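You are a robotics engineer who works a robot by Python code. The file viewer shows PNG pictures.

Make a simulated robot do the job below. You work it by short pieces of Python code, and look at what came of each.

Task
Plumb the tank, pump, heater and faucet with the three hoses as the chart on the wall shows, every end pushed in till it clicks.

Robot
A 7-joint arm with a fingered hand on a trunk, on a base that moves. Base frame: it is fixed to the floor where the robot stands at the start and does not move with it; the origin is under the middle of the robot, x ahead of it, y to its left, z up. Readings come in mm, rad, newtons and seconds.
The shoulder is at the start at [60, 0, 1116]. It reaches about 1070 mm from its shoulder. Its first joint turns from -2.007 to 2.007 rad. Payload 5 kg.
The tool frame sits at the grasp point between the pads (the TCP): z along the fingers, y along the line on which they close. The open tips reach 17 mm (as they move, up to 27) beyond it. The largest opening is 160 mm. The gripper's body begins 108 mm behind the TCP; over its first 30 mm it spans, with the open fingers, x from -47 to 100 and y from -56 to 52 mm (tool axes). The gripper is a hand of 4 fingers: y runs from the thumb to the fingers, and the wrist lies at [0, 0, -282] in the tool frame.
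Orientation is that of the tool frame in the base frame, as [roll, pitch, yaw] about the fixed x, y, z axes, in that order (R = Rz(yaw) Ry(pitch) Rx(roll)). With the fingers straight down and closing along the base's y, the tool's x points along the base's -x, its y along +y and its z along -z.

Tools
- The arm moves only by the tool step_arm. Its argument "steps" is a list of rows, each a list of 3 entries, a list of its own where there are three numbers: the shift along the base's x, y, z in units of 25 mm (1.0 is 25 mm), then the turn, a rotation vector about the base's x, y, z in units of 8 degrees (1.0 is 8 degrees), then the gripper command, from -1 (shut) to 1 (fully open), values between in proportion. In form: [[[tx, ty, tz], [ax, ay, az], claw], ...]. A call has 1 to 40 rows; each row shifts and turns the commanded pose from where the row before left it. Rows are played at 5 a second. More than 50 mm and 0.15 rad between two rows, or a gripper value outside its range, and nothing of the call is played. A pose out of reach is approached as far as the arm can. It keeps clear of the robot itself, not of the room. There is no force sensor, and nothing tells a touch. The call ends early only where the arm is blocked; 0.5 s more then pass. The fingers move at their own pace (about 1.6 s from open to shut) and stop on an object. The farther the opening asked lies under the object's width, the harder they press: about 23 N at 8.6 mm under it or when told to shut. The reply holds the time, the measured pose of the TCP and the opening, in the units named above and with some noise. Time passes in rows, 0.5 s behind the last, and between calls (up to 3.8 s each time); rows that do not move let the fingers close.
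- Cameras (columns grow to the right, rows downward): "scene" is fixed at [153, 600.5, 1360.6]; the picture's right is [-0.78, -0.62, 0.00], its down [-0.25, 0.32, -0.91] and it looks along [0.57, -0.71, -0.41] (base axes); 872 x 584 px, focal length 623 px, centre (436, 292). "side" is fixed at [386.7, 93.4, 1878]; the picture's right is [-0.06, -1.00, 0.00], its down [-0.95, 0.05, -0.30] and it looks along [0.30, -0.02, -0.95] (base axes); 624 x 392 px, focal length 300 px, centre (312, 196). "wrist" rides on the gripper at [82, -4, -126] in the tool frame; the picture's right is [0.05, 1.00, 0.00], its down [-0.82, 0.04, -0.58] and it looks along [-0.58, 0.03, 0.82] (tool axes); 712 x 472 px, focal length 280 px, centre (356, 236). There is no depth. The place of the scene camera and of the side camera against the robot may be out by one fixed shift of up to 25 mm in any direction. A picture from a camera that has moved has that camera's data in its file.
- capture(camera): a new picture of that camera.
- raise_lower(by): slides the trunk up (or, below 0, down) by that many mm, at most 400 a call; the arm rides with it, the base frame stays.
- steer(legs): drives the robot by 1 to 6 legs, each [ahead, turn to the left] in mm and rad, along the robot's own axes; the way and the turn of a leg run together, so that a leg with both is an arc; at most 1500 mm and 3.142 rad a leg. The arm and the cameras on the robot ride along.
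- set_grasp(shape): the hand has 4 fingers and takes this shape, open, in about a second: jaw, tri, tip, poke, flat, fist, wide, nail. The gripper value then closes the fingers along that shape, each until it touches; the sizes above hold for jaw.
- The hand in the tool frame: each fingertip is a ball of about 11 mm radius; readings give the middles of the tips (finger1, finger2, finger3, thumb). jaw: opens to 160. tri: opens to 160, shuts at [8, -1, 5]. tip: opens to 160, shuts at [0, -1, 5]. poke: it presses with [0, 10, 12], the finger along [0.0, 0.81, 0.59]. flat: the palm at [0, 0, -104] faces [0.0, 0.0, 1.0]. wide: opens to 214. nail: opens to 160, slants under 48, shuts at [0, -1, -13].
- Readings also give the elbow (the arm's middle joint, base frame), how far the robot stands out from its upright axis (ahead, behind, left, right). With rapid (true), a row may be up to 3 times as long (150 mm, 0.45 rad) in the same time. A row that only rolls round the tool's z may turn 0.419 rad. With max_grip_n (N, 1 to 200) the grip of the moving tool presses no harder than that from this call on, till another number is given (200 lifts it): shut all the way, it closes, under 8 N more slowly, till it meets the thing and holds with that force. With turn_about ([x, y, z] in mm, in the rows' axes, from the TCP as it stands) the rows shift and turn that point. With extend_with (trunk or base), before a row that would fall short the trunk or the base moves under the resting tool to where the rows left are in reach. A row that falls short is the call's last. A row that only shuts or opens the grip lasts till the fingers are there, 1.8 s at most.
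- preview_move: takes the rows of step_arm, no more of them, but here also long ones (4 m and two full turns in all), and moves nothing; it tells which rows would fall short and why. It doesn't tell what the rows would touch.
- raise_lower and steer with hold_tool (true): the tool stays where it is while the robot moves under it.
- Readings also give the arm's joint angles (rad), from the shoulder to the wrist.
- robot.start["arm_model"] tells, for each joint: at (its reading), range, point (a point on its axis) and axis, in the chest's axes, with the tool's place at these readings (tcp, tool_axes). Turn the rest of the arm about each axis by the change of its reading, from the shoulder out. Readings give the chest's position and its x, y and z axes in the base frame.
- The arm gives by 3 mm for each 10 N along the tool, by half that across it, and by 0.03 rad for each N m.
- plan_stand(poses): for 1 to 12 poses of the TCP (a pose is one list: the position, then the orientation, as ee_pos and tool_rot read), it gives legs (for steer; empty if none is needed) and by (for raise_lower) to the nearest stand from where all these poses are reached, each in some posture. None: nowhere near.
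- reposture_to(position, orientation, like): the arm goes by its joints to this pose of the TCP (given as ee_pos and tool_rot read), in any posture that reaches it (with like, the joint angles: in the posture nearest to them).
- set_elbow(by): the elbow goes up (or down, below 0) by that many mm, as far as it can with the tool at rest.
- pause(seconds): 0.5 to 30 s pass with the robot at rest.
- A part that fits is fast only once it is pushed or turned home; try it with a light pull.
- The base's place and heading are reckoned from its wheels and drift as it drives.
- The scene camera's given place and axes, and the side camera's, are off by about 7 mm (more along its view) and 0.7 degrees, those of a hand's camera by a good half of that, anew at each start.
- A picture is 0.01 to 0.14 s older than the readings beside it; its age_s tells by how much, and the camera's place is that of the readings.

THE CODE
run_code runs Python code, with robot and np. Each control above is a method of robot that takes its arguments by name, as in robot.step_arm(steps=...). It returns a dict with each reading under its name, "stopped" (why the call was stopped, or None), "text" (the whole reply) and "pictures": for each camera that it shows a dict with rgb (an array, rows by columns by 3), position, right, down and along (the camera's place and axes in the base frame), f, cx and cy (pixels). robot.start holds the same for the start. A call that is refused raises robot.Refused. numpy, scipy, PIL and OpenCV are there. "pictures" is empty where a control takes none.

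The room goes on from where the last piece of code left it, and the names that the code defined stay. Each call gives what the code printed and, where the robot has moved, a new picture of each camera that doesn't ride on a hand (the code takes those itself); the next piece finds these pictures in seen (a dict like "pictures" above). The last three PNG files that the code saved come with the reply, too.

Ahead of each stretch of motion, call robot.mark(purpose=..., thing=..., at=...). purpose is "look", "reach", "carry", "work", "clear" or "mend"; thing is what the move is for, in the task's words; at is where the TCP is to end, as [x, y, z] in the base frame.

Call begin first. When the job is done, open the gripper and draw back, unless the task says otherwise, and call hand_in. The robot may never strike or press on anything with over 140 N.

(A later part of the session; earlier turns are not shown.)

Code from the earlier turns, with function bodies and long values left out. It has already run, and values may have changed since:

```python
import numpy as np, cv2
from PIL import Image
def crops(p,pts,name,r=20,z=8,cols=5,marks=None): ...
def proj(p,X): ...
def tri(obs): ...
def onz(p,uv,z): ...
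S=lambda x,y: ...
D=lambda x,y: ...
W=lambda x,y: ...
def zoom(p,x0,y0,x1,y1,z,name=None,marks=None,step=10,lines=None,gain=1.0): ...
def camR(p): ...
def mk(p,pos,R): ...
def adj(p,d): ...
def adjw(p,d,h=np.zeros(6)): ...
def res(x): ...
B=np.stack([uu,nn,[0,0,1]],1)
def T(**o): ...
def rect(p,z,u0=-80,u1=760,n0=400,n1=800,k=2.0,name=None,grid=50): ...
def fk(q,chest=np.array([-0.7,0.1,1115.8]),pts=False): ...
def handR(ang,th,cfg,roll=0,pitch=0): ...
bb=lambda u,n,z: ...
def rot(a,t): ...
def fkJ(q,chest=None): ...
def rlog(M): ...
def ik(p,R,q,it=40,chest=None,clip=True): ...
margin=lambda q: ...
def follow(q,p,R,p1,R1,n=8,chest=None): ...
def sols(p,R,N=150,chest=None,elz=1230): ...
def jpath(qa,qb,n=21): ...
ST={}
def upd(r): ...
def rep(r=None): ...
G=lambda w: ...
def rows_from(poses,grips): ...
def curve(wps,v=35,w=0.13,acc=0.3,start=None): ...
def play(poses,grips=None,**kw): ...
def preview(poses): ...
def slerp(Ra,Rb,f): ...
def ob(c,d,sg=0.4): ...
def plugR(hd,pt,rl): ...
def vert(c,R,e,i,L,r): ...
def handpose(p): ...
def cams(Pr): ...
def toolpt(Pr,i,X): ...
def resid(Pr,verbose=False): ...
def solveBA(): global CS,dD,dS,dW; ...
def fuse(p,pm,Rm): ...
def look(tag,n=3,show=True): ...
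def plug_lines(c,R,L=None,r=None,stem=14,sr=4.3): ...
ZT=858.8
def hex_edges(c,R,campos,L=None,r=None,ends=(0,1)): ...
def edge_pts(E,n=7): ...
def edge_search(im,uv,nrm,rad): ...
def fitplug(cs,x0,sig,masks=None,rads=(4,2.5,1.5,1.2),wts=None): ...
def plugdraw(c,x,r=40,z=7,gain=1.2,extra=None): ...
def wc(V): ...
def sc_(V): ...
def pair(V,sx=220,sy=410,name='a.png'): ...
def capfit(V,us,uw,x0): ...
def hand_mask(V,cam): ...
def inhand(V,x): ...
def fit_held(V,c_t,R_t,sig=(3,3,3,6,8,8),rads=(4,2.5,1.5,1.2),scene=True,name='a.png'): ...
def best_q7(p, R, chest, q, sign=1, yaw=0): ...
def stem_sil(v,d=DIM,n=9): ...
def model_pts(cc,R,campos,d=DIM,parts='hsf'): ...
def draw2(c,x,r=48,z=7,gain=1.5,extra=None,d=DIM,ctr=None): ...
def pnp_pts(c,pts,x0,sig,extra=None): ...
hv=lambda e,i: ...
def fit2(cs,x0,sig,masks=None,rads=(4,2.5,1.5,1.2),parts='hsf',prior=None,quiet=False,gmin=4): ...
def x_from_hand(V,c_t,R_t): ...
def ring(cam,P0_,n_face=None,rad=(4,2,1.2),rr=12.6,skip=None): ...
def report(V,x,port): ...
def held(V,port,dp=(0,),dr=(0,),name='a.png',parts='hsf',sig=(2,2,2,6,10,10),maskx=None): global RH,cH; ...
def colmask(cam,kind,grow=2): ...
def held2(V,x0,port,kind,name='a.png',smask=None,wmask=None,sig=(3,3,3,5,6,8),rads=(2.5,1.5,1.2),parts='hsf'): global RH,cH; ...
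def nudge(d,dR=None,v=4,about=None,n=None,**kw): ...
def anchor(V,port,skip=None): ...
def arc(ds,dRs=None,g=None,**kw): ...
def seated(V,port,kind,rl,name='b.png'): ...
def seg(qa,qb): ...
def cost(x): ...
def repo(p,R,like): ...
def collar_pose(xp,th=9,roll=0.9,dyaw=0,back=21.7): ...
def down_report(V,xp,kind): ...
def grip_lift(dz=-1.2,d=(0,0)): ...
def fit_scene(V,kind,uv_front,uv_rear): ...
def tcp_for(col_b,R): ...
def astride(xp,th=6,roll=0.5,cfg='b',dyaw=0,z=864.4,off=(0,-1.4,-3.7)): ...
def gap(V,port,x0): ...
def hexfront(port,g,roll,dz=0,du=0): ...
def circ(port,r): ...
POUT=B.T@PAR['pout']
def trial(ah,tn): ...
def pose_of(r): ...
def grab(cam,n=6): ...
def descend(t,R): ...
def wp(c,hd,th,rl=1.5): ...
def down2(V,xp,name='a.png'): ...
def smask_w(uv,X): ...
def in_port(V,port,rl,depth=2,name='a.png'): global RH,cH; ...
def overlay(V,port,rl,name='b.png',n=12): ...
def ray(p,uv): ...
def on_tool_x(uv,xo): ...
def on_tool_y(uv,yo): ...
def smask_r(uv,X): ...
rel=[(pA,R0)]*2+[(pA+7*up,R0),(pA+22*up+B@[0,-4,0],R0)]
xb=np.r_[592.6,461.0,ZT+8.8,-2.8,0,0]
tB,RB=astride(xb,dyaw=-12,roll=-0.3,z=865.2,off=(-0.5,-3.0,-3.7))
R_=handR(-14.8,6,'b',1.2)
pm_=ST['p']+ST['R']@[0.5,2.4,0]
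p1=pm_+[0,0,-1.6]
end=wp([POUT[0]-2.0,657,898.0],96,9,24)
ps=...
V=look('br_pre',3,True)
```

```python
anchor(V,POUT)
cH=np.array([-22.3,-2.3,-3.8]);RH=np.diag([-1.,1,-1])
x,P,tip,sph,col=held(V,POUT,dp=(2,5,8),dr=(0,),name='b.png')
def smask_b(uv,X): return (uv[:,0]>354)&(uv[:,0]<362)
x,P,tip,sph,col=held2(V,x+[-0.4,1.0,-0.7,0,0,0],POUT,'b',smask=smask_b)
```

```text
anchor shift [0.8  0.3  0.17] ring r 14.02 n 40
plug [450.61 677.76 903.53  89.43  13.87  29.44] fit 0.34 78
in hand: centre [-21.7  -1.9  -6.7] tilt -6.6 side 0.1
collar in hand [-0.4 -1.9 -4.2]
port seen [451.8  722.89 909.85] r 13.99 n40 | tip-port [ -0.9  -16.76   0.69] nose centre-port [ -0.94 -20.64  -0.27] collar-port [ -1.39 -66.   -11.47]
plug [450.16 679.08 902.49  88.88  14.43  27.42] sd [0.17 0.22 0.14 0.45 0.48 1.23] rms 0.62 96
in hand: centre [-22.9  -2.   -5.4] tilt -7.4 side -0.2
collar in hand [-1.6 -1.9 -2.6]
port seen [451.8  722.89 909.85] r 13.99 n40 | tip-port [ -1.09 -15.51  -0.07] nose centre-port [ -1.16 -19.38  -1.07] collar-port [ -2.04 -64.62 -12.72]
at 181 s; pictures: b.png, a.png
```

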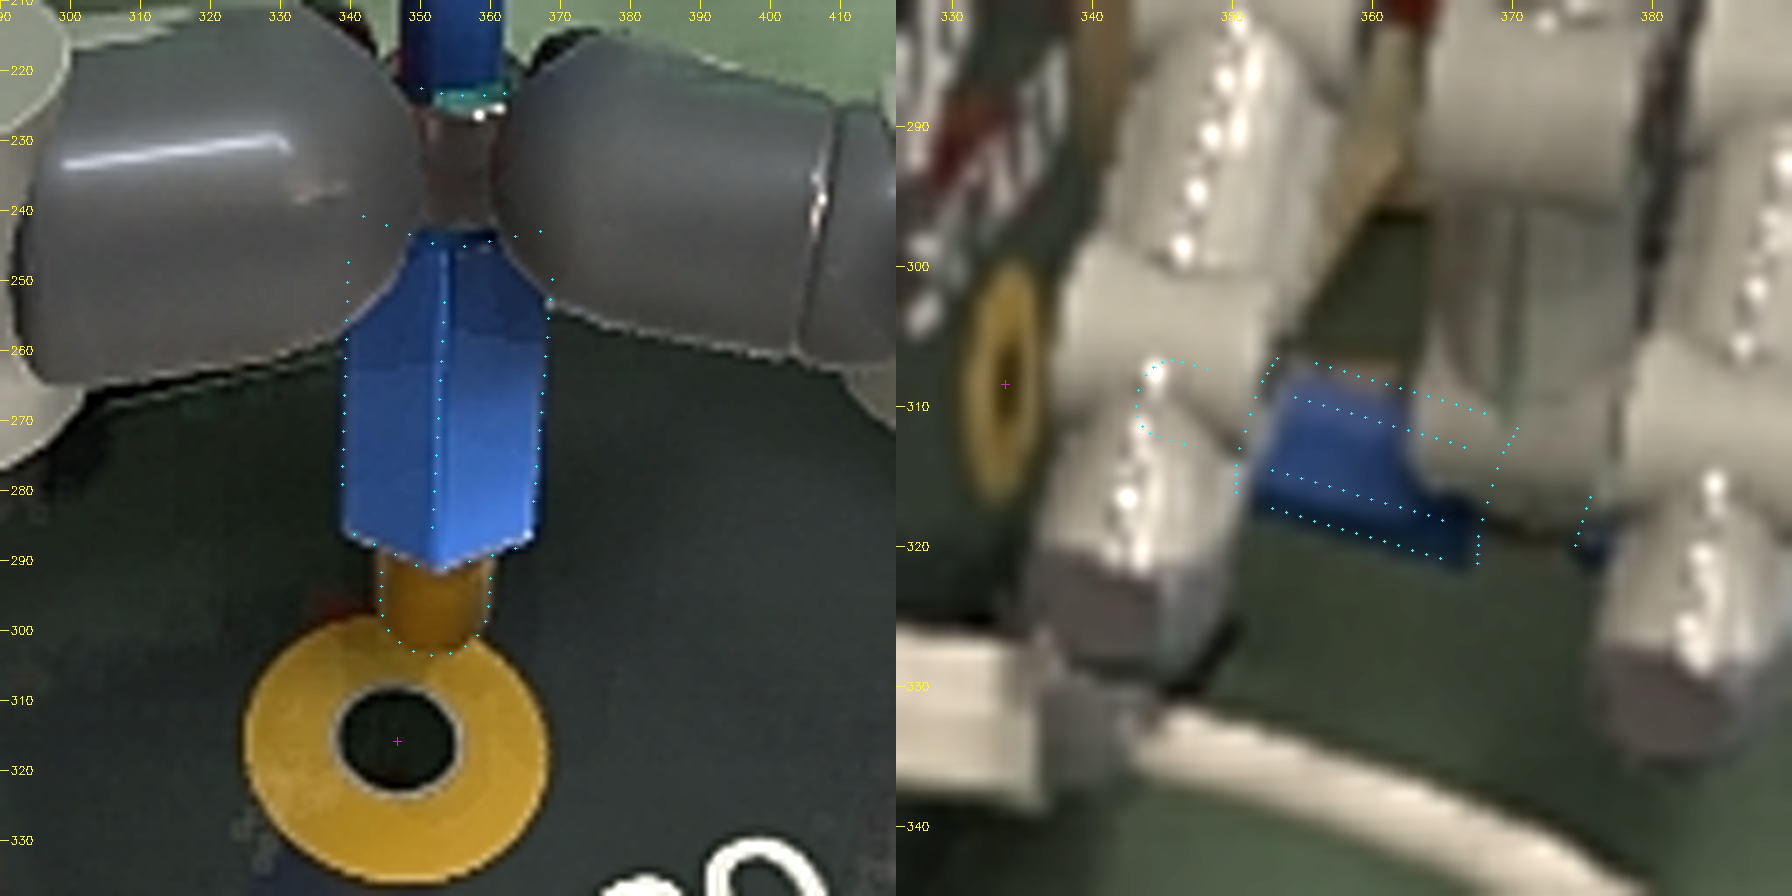

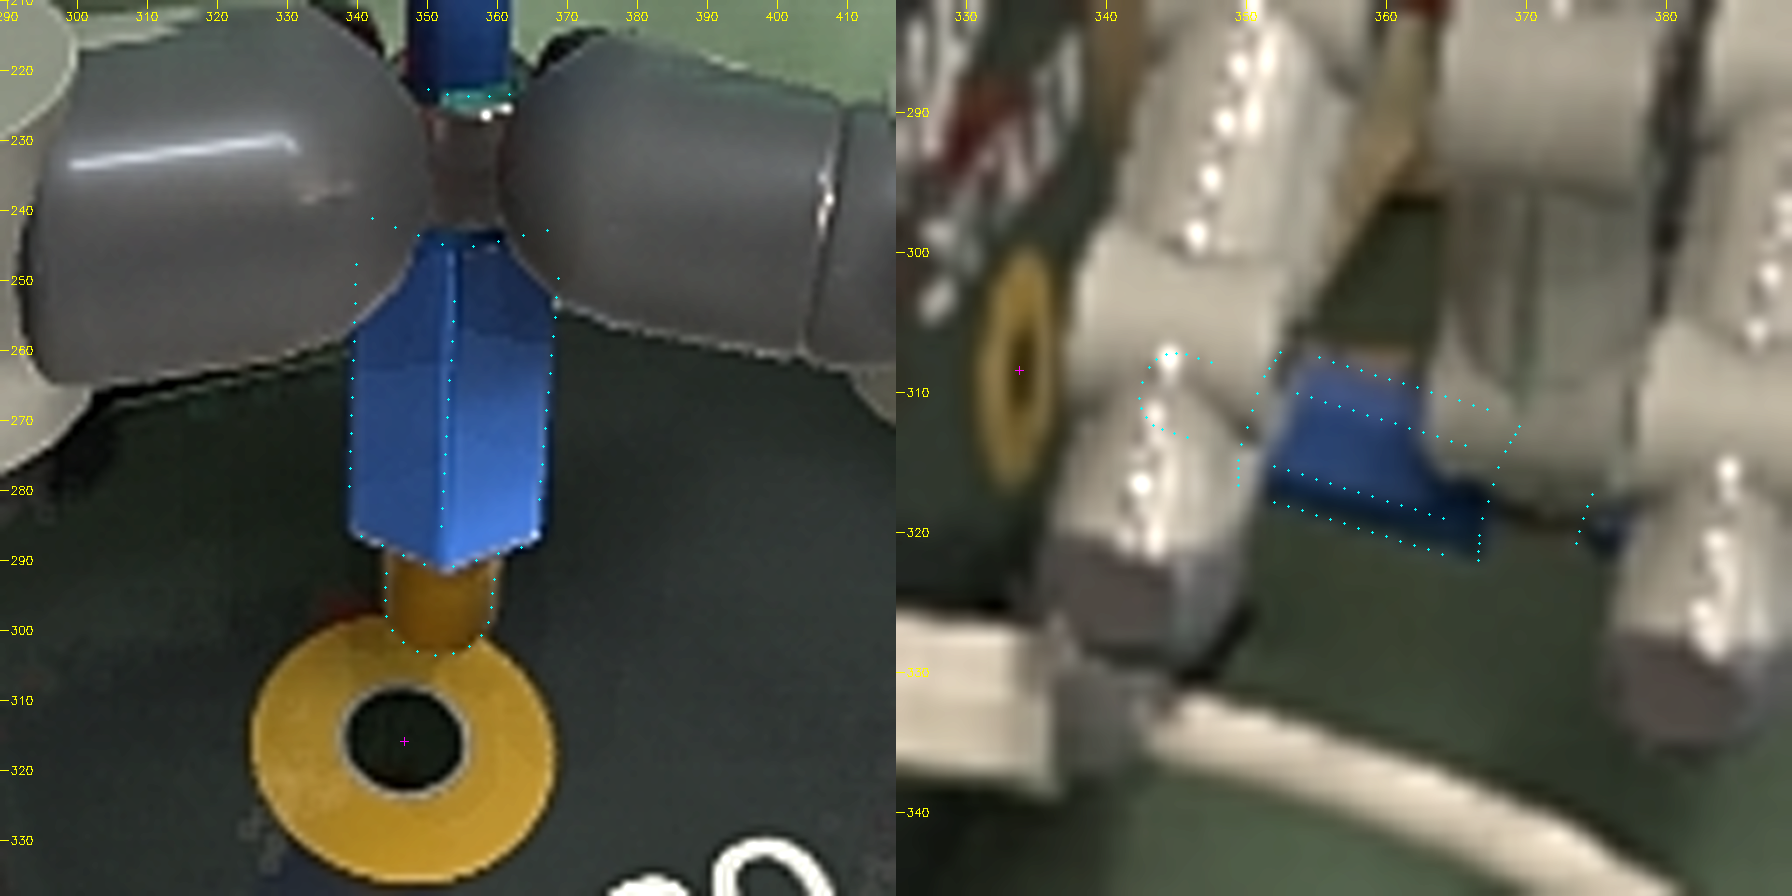

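```python
COL=cH-21.5*RH[:,0]
robot.mark(purpose='work',thing='push blue hose end into pump OUTLET',at=list(np.round(ST['p']+B@[2,29,13],1)))
arc([[0.3,4,0.1],[0.7,9,0.2],[0.9,12.2,0.3],[0.9,13.4,0.3]])
V=look('br_mouth',3,False);anchor(V,POUT)
x,P,tip,sph,col=held(V,POUT,dp=(0,),dr=(0,),name='b.png')
uvc=proj(sc_(V),B@x[:3])
def smask_b(uv,X): return (uv[:,0]>uvc[0]-4.5)&(uv[:,0]<uvc[0]+3.0)
x,P,tip,sph,col=held2(V,x+[-0.2,0.5,-0.4,0,0,0],POUT,'b',smask=smask_b)
```

```text
t 181.6 stopped None bench [446.7 670.  896.8] meas-cmd [-0.1 -0.1  1.2] rot(deg) [-0.37  0.05 -0.17] w 3.9
  q [-0.042, 1.112, -0.506, 1.285, -1.82, -1.489, 0.668] tips [[30.0, 94.8, 5.1], [-0.2, 10.9, -12.0], [-29.7, 94.8, 5.4], [0.6, -17.0, -13.8]] chest z 1230.5
view 65 fused-cmd [-0.08 -0.99  0.43] [-0.37  0.09 -0.24]
anchor shift [ 1.59  0.69 -0.01] ring r 14.08 n 43
plug [451.75 691.61 903.59  88.54  14.64  27.93] fit 0.26 67
in hand: centre [-22.5  -2.   -5.9] tilt -7.6 side -0.3
collar in hand [-1.2 -1.9 -3. ]
port seen [451.8  722.89 909.85] r 14.01 n43 | tip-port [ 0.67 -3.01  1.13] nose centre-port [ 0.57 -6.88  0.12] collar-port [ -0.58 -52.07 -11.7 ]
plug [451.59 692.19 903.14  88.6   14.95  26.71] sd [0.16 0.2  0.12 0.41 0.42 1.24] rms 0.52 96
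in hand: centre [-23.   -2.1  -5.3] tilt -7.9 side -0.1
collar in hand [-1.7 -2.  -2.4]
port seen [451.8  722.89 909.85] r 14.01 n43 | tip-port [ 0.49 -2.47  0.82] nose centre-port [ 0.39 -6.34 -0.21] collar-port [ -0.71 -51.47 -12.26]
at 182 s; pictures: scene, side, b.png, a.png
```

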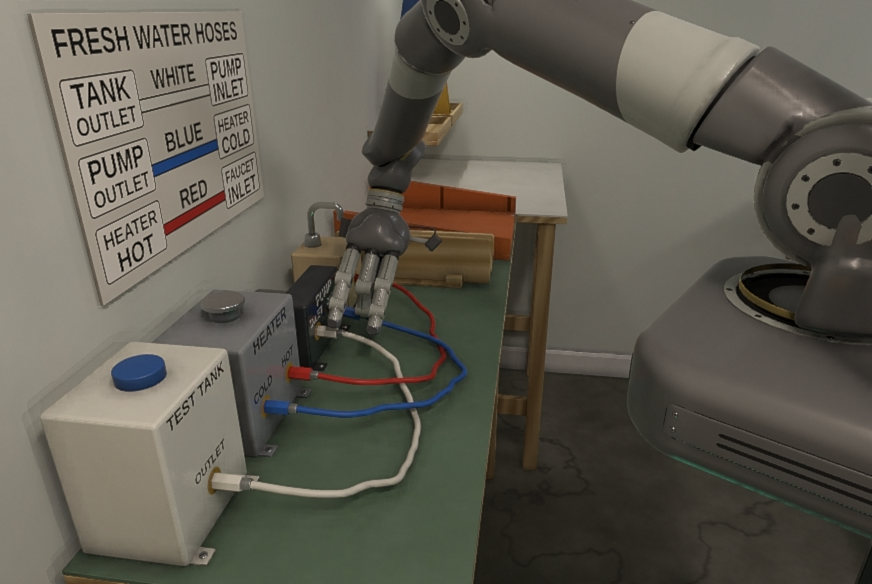

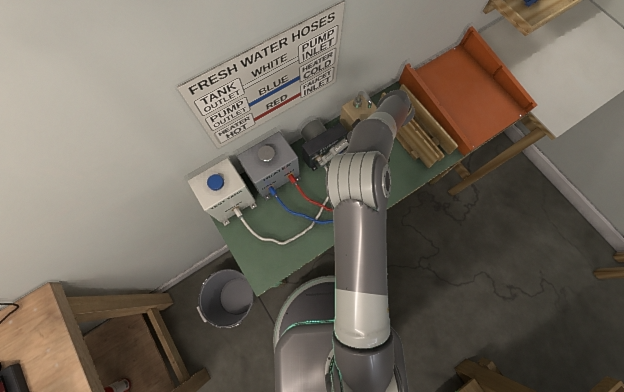

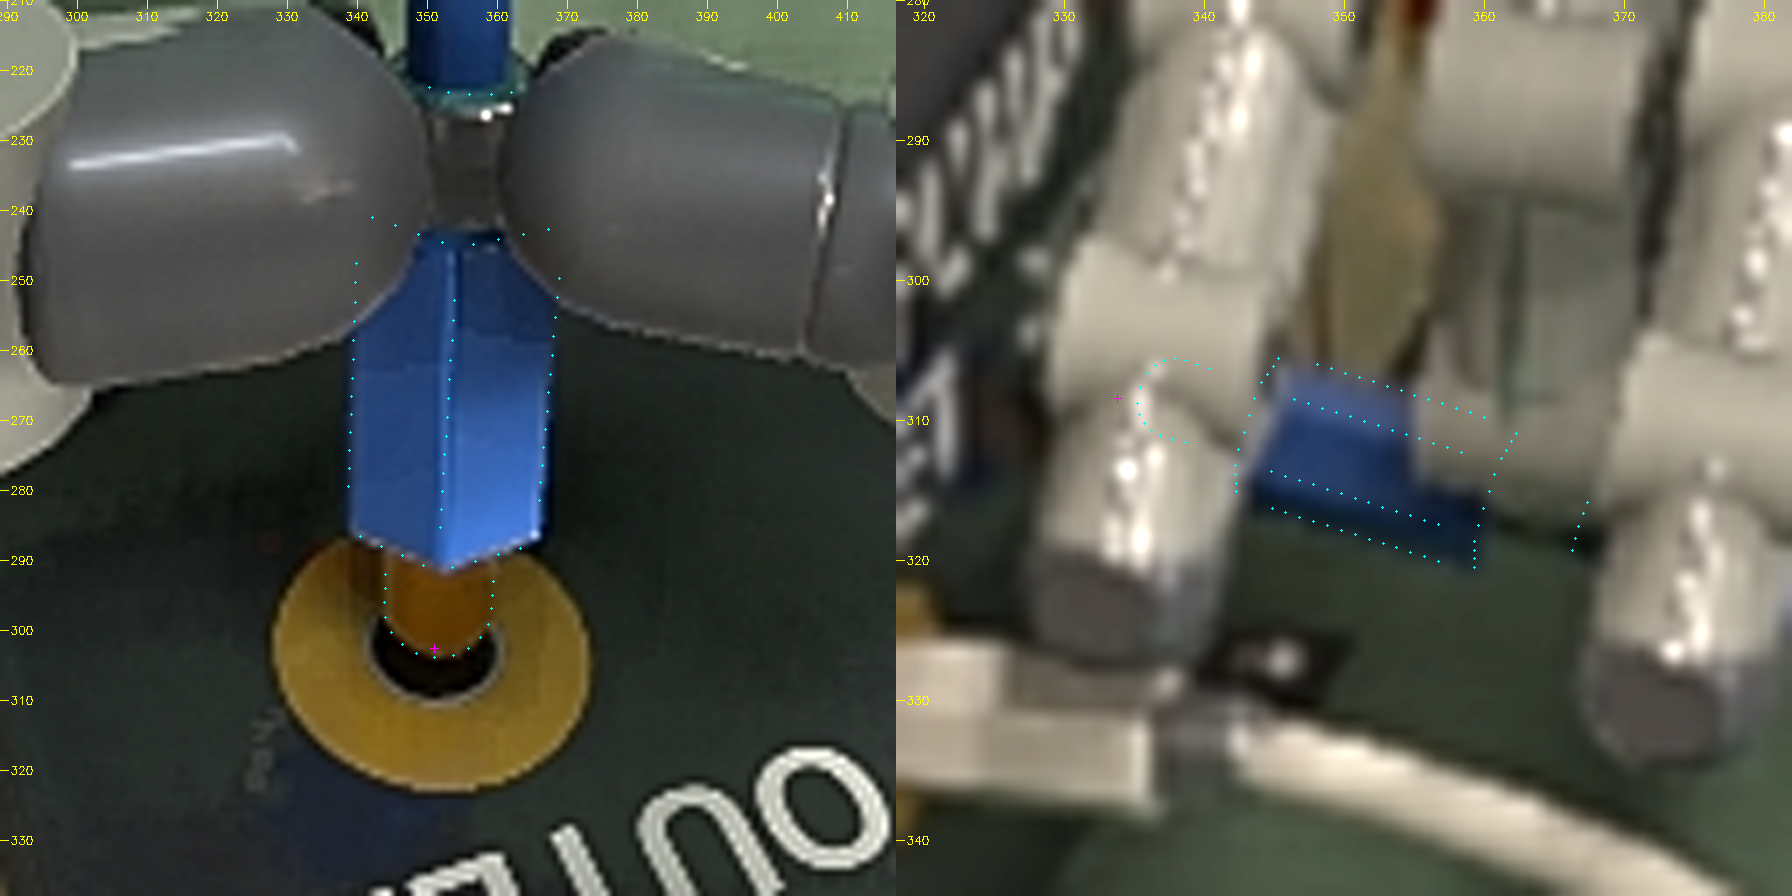

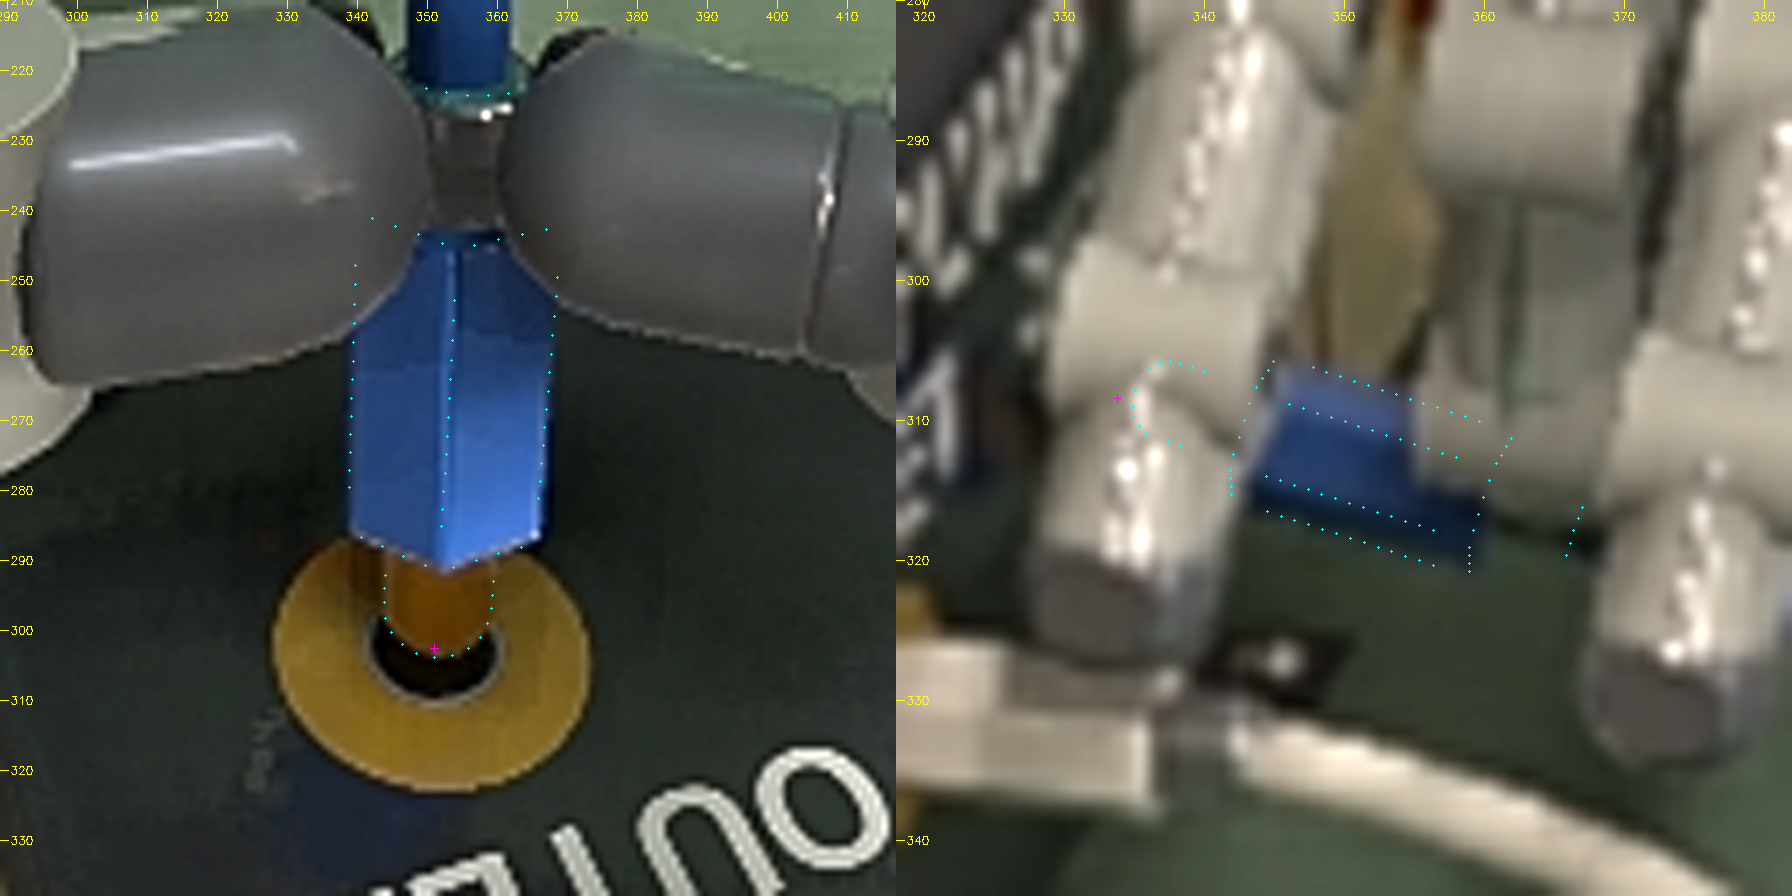

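```python
COL=cH-21.5*RH[:,0]
arc([[-0.3,2.7,0.1],[-0.3,5.9,0.2],[-0.2,7.4,2],[0,8.2,5],[0.2,9,8.5],[0.3,9.8,11.2],[0.3,10.6,12.4]],[[0,0,a] for a in (0,0,0.2,0.4,0.6,0.8,1)])
V=look('br_in',3,False)
x,P,tip,sph,col=in_port(V,POUT,27,depth=3)
```

```text
t 183.2 stopped None bench [447.8 677.2 908. ] meas-cmd [ 0.7 -3.5 -0. ] rot(deg) [-0.47 -0.25 -0.18] w 3.2
  q [-0.045, 1.107, -0.506, 1.255, -1.829, -1.517, 0.698] tips [[30.0, 94.8, 5.1], [-0.9, 9.6, -12.3], [-29.7, 94.8, 5.4], [0.0, -17.4, -13.0]] chest z 1230.5
view 66 fused-cmd [ 0.96 -3.6  -0.77] [-0.47 -0.23 -0.2 ]
anchor shift [ 1.31  0.39 -0.16] ring r 14.03 n 34
in hand: centre [-21.8  -4.1  -1.6] tilt 6.4 side -4.4
plug [453.7  698.92 911.43  91.76   1.83  26.07] fit 0.33 49
in hand: centre [-21.6  -4.4  -3.6] tilt 4.8 side -3.7
collar in hand [-0.2 -3.1 -5.4]
port seen [451.8  722.89 909.85] r 13.99 n34 | tip-port [1.01 5.23 2.52] nose centre-port [1.14 1.24 2.39] collar-port [  2.57 -45.44   0.9 ]
at 183 s; pictures: scene, side, a.png
```

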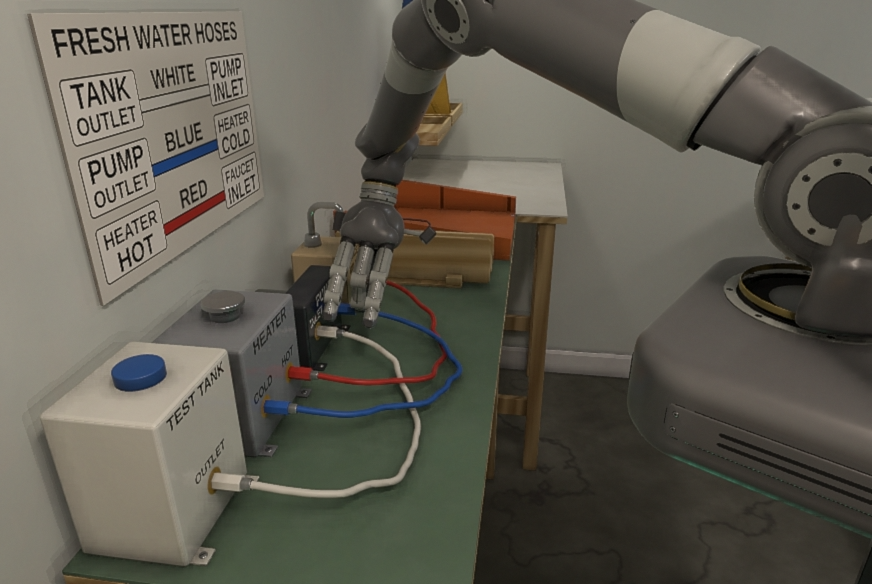

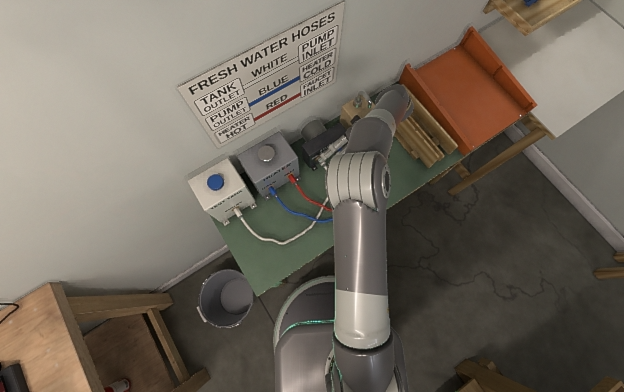

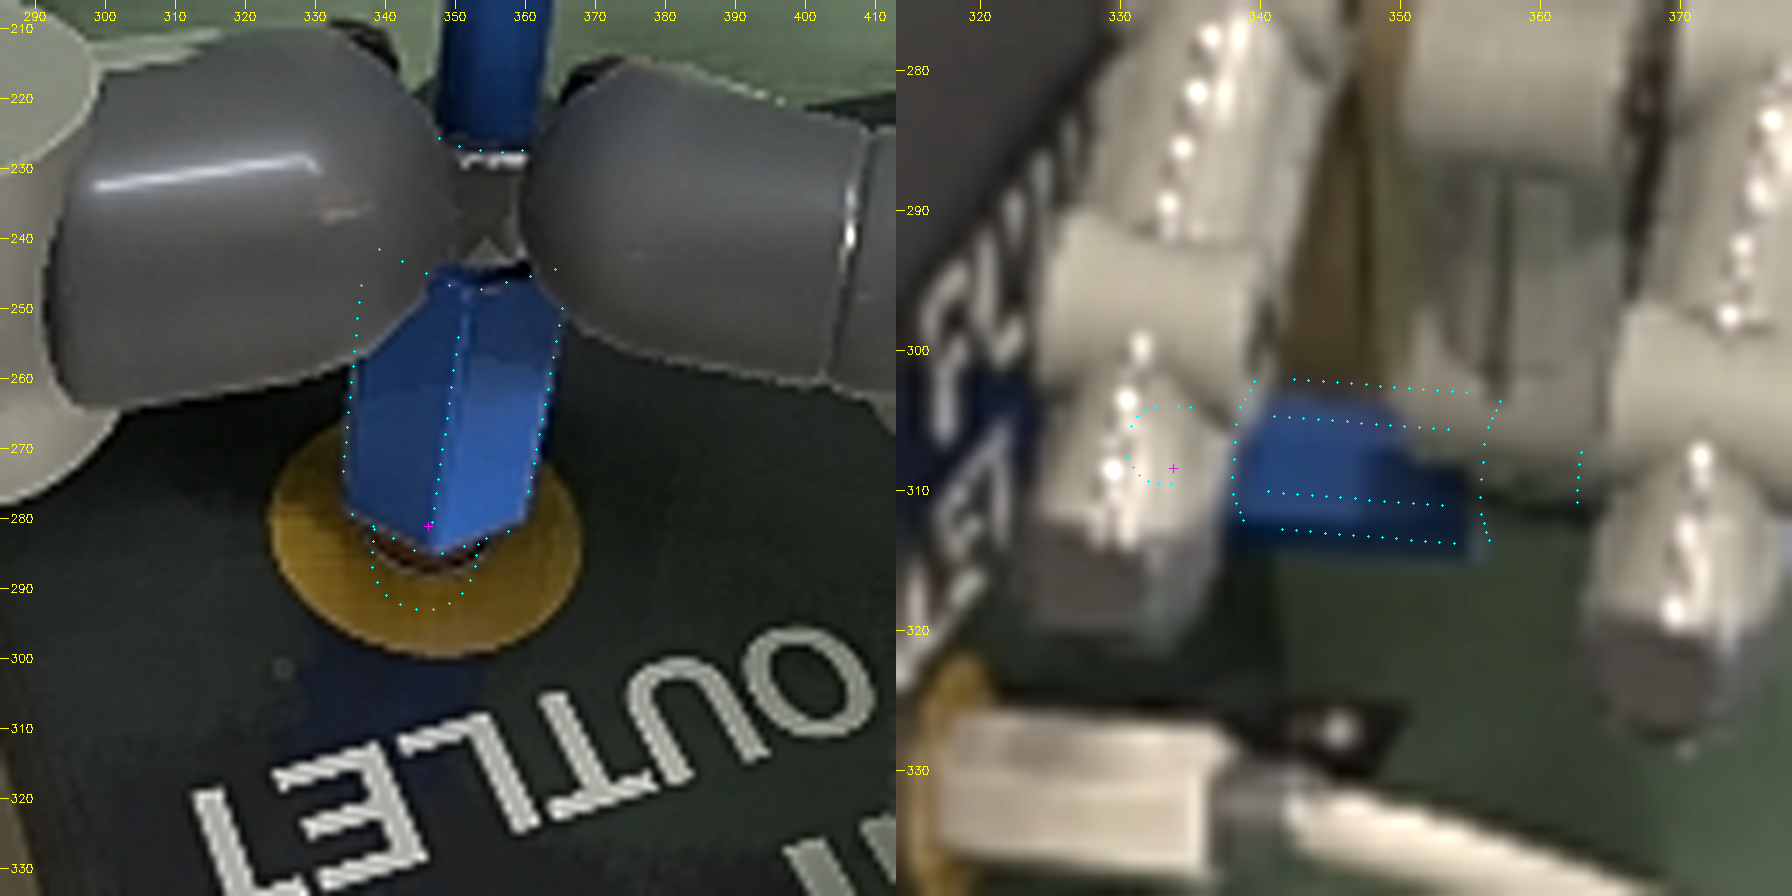

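```python
COL=np.array([-1.5,-3,-3.2])
arc([[-0.8,2.3,0.5],[-1.4,5.3,0.9],[-1.8,8.5,1.1],[-2.1,11.3,1.2],[-2.2,13.2,1.2]],max_grip_n=10)
V=look('br_home',3,False);anchor(V,POUT);gap(V,POUT,np.r_[POUT+[0,-15.2,0],90,0,26])
overlay(V,POUT,26)
```

```text
t 184.4 stopped None bench [447.3 684.7 907.8] meas-cmd [ 2.4 -9.1 -1.4] rot(deg) [-1.04 -0.34 -0.42] w 3.2
  q [-0.047, 1.121, -0.503, 1.222, -1.831, -1.531, 0.733] tips [[30.0, 94.8, 5.1], [-0.9, 9.6, -12.3], [-29.7, 94.8, 5.4], [0.3, -17.2, -13.5]] chest z 1231.5
view 67 fused-cmd [ 2.83 -9.79 -2.38] [-0.97 -0.28 -0.35]
anchor shift [0.96 0.66 0.31] ring r 14.07 n 29
gap on axis 0.68 [452.3  707.49 910.15  91.44   0.45  28.48] 0.36 47
at 184 s; pictures: scene, side, b.png
```

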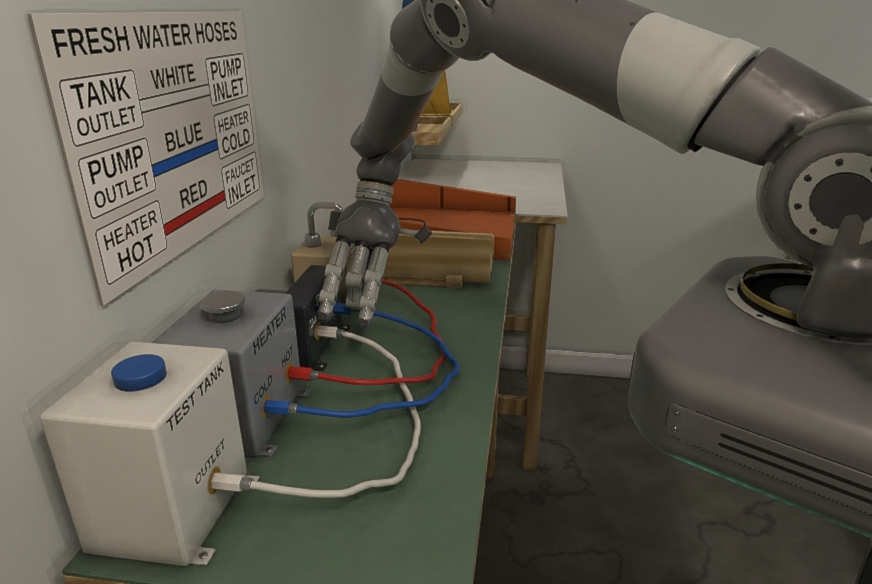

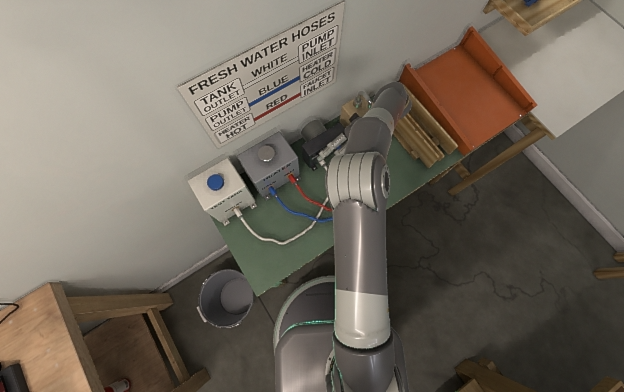

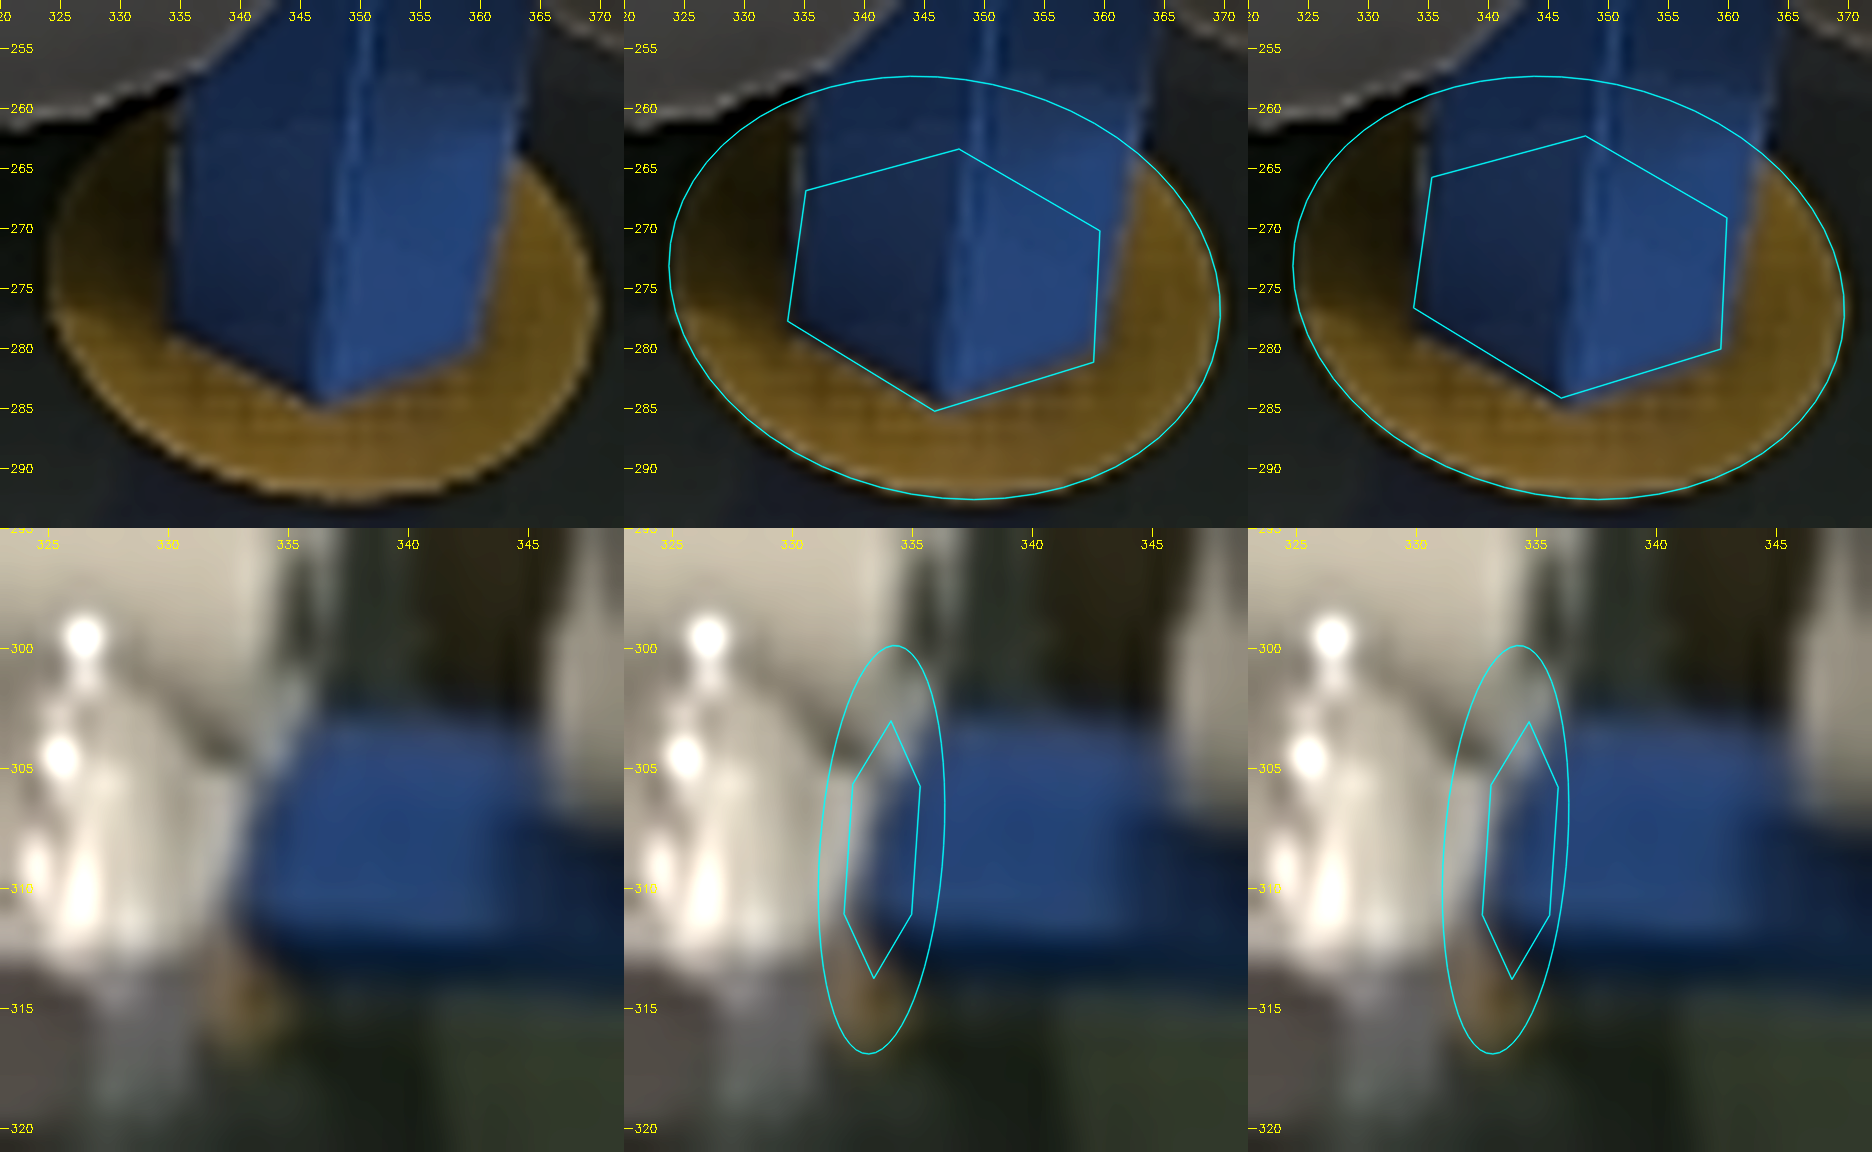

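```python
arc([[0.8,-3.5,-0.3],[1.8,-8,-0.8],[2.5,-12,-1.2],[2.7,-14,-1.3]])
V=look('br_pull',3,False);anchor(V,POUT);gap(V,POUT,np.r_[POUT+[0,-15.2,0],90,0,28])
overlay(V,POUT,28)
```

```text
t 185.7 stopped None bench [448.  681.  908.3] meas-cmd [0.4 1.1 0.4] rot(deg) [-0.12 -0.29  0.1 ] w 3.2
  q [-0.044, 1.107, -0.504, 1.25, -1.826, -1.518, 0.693] tips [[30.0, 94.8, 5.1], [-0.9, 9.6, -12.3], [-29.7, 94.8, 5.4], [0.3, -17.2, -13.5]] chest z 1231.4
view 68 fused-cmd [-0.03 -0.05 -0.09] [-0.11 -0.22  0.09]
anchor shift [ 1.49  0.69 -0.04] ring r 14.08 n 31
gap on axis 0.68 [452.18 707.49 910.07  91.1    0.67  28.79] 0.45 52
at 186 s; pictures: scene, side, b.png
```

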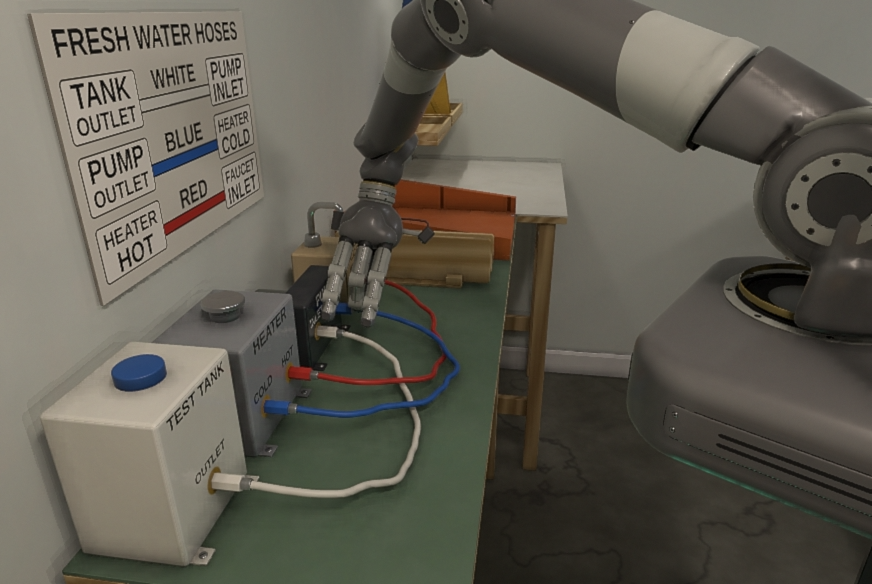

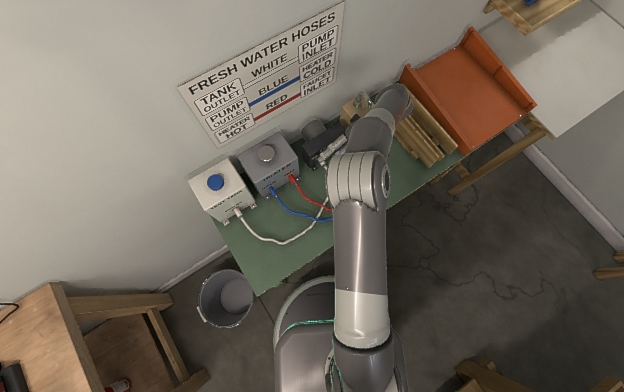

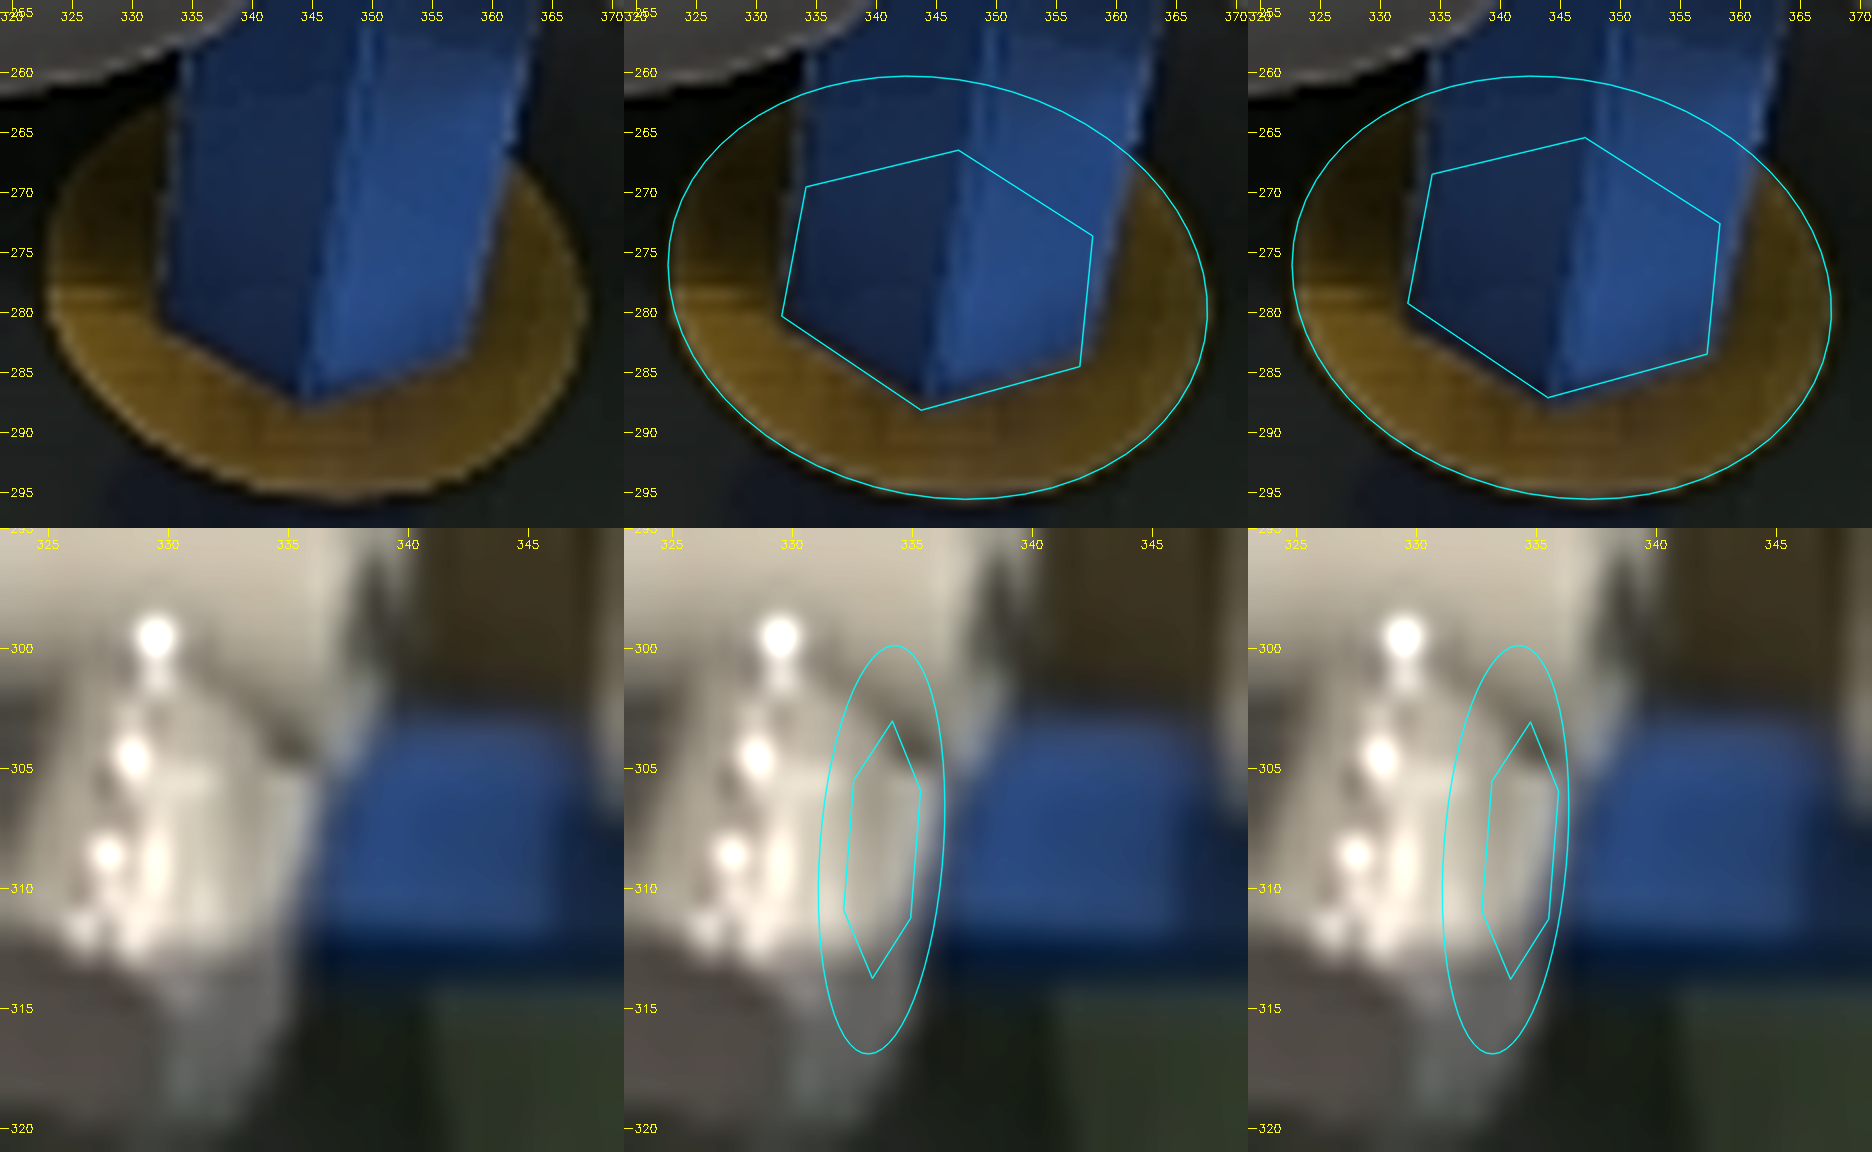

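```python
p0,R0=ST['p'].copy(),ST['R'].copy();up=-R0[:,2]
pE=bb(440,530,1060);RE=handR(92,8,'b',2)
robot.mark(purpose='clear',thing='blue hose end in pump OUTLET',at=list(np.round(pE,1)))
rel=[(p0,R0)]*2+[(p0+7*up,R0),(p0+22*up+B@[0,-4,0],R0)]
ps=curve([(bb(460,630,975),handR(96,9,'b',17)),(pE,RE)],v=30,w=0.12,acc=0.4,start=rel[-1])
gs=[G(25)]*4+[G(25) if (B.T@p)[2]<965 else 1.0 for p,R in ps]
preview(rel+ps);print([((B.T@p).round(0).tolist(),round(g,2)) for (p,R),g in zip(rel+ps,gs)])
play(rel+ps,gs,max_grip_n=200)
V=look('final',6,True)
```

```text
every row is in reach
fingertips at the last pose, as now bent (base frame): [[602.0, -53.0, 1055.0], [671.0, -111.0, 1073.0], [653.0, -21.0, 1063.0], [686.0, -135.0, 1073.0]]
[([448.0, 680.0, 908.0], -0.69), ([448.0, 680.0, 908.0], -0.69), ([451.0, 679.0, 914.0], -0.69), ([457.0, 674.0, 928.0], -0.69), ([458.0, 667.0, 936.0], -0.69), ([459.0, 652.0, 952.0], -0.69), ([460.0, 634.0, 971.0], 1.0), ([459.0, 615.0, 990.0], 1.0), ([457.0, 595.0, 1008.0], 1.0), ([453.0, 575.0, 1025.0], 1.0), ([448.0, 555.0, 1041.0], 1.0), ([443.0, 538.0, 1054.0], 1.0), ([440.0, 530.0, 1060.0], 1.0)]
t 189.8 stopped None bench [ 439.7  531.9 1060.3] meas-cmd [-0.3  1.9  0.3] rot(deg) [0.02 0.08 0.08] w 160.2
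  q [-0.45, 0.524, -0.925, 1.972, -2.138, -1.07, 0.438] tips [[30.0, 124.2, -14.6], [0.5, 91.7, 7.3], [-30.2, 125.6, -15.6], [0.1, -93.1, 3.9]] chest z 1231.3
view 69 fused-cmd [ 0.05  0.88 -0.32] [0.03 0.19 0.06]
at 190 s; pictures: scene, side, w.png
```

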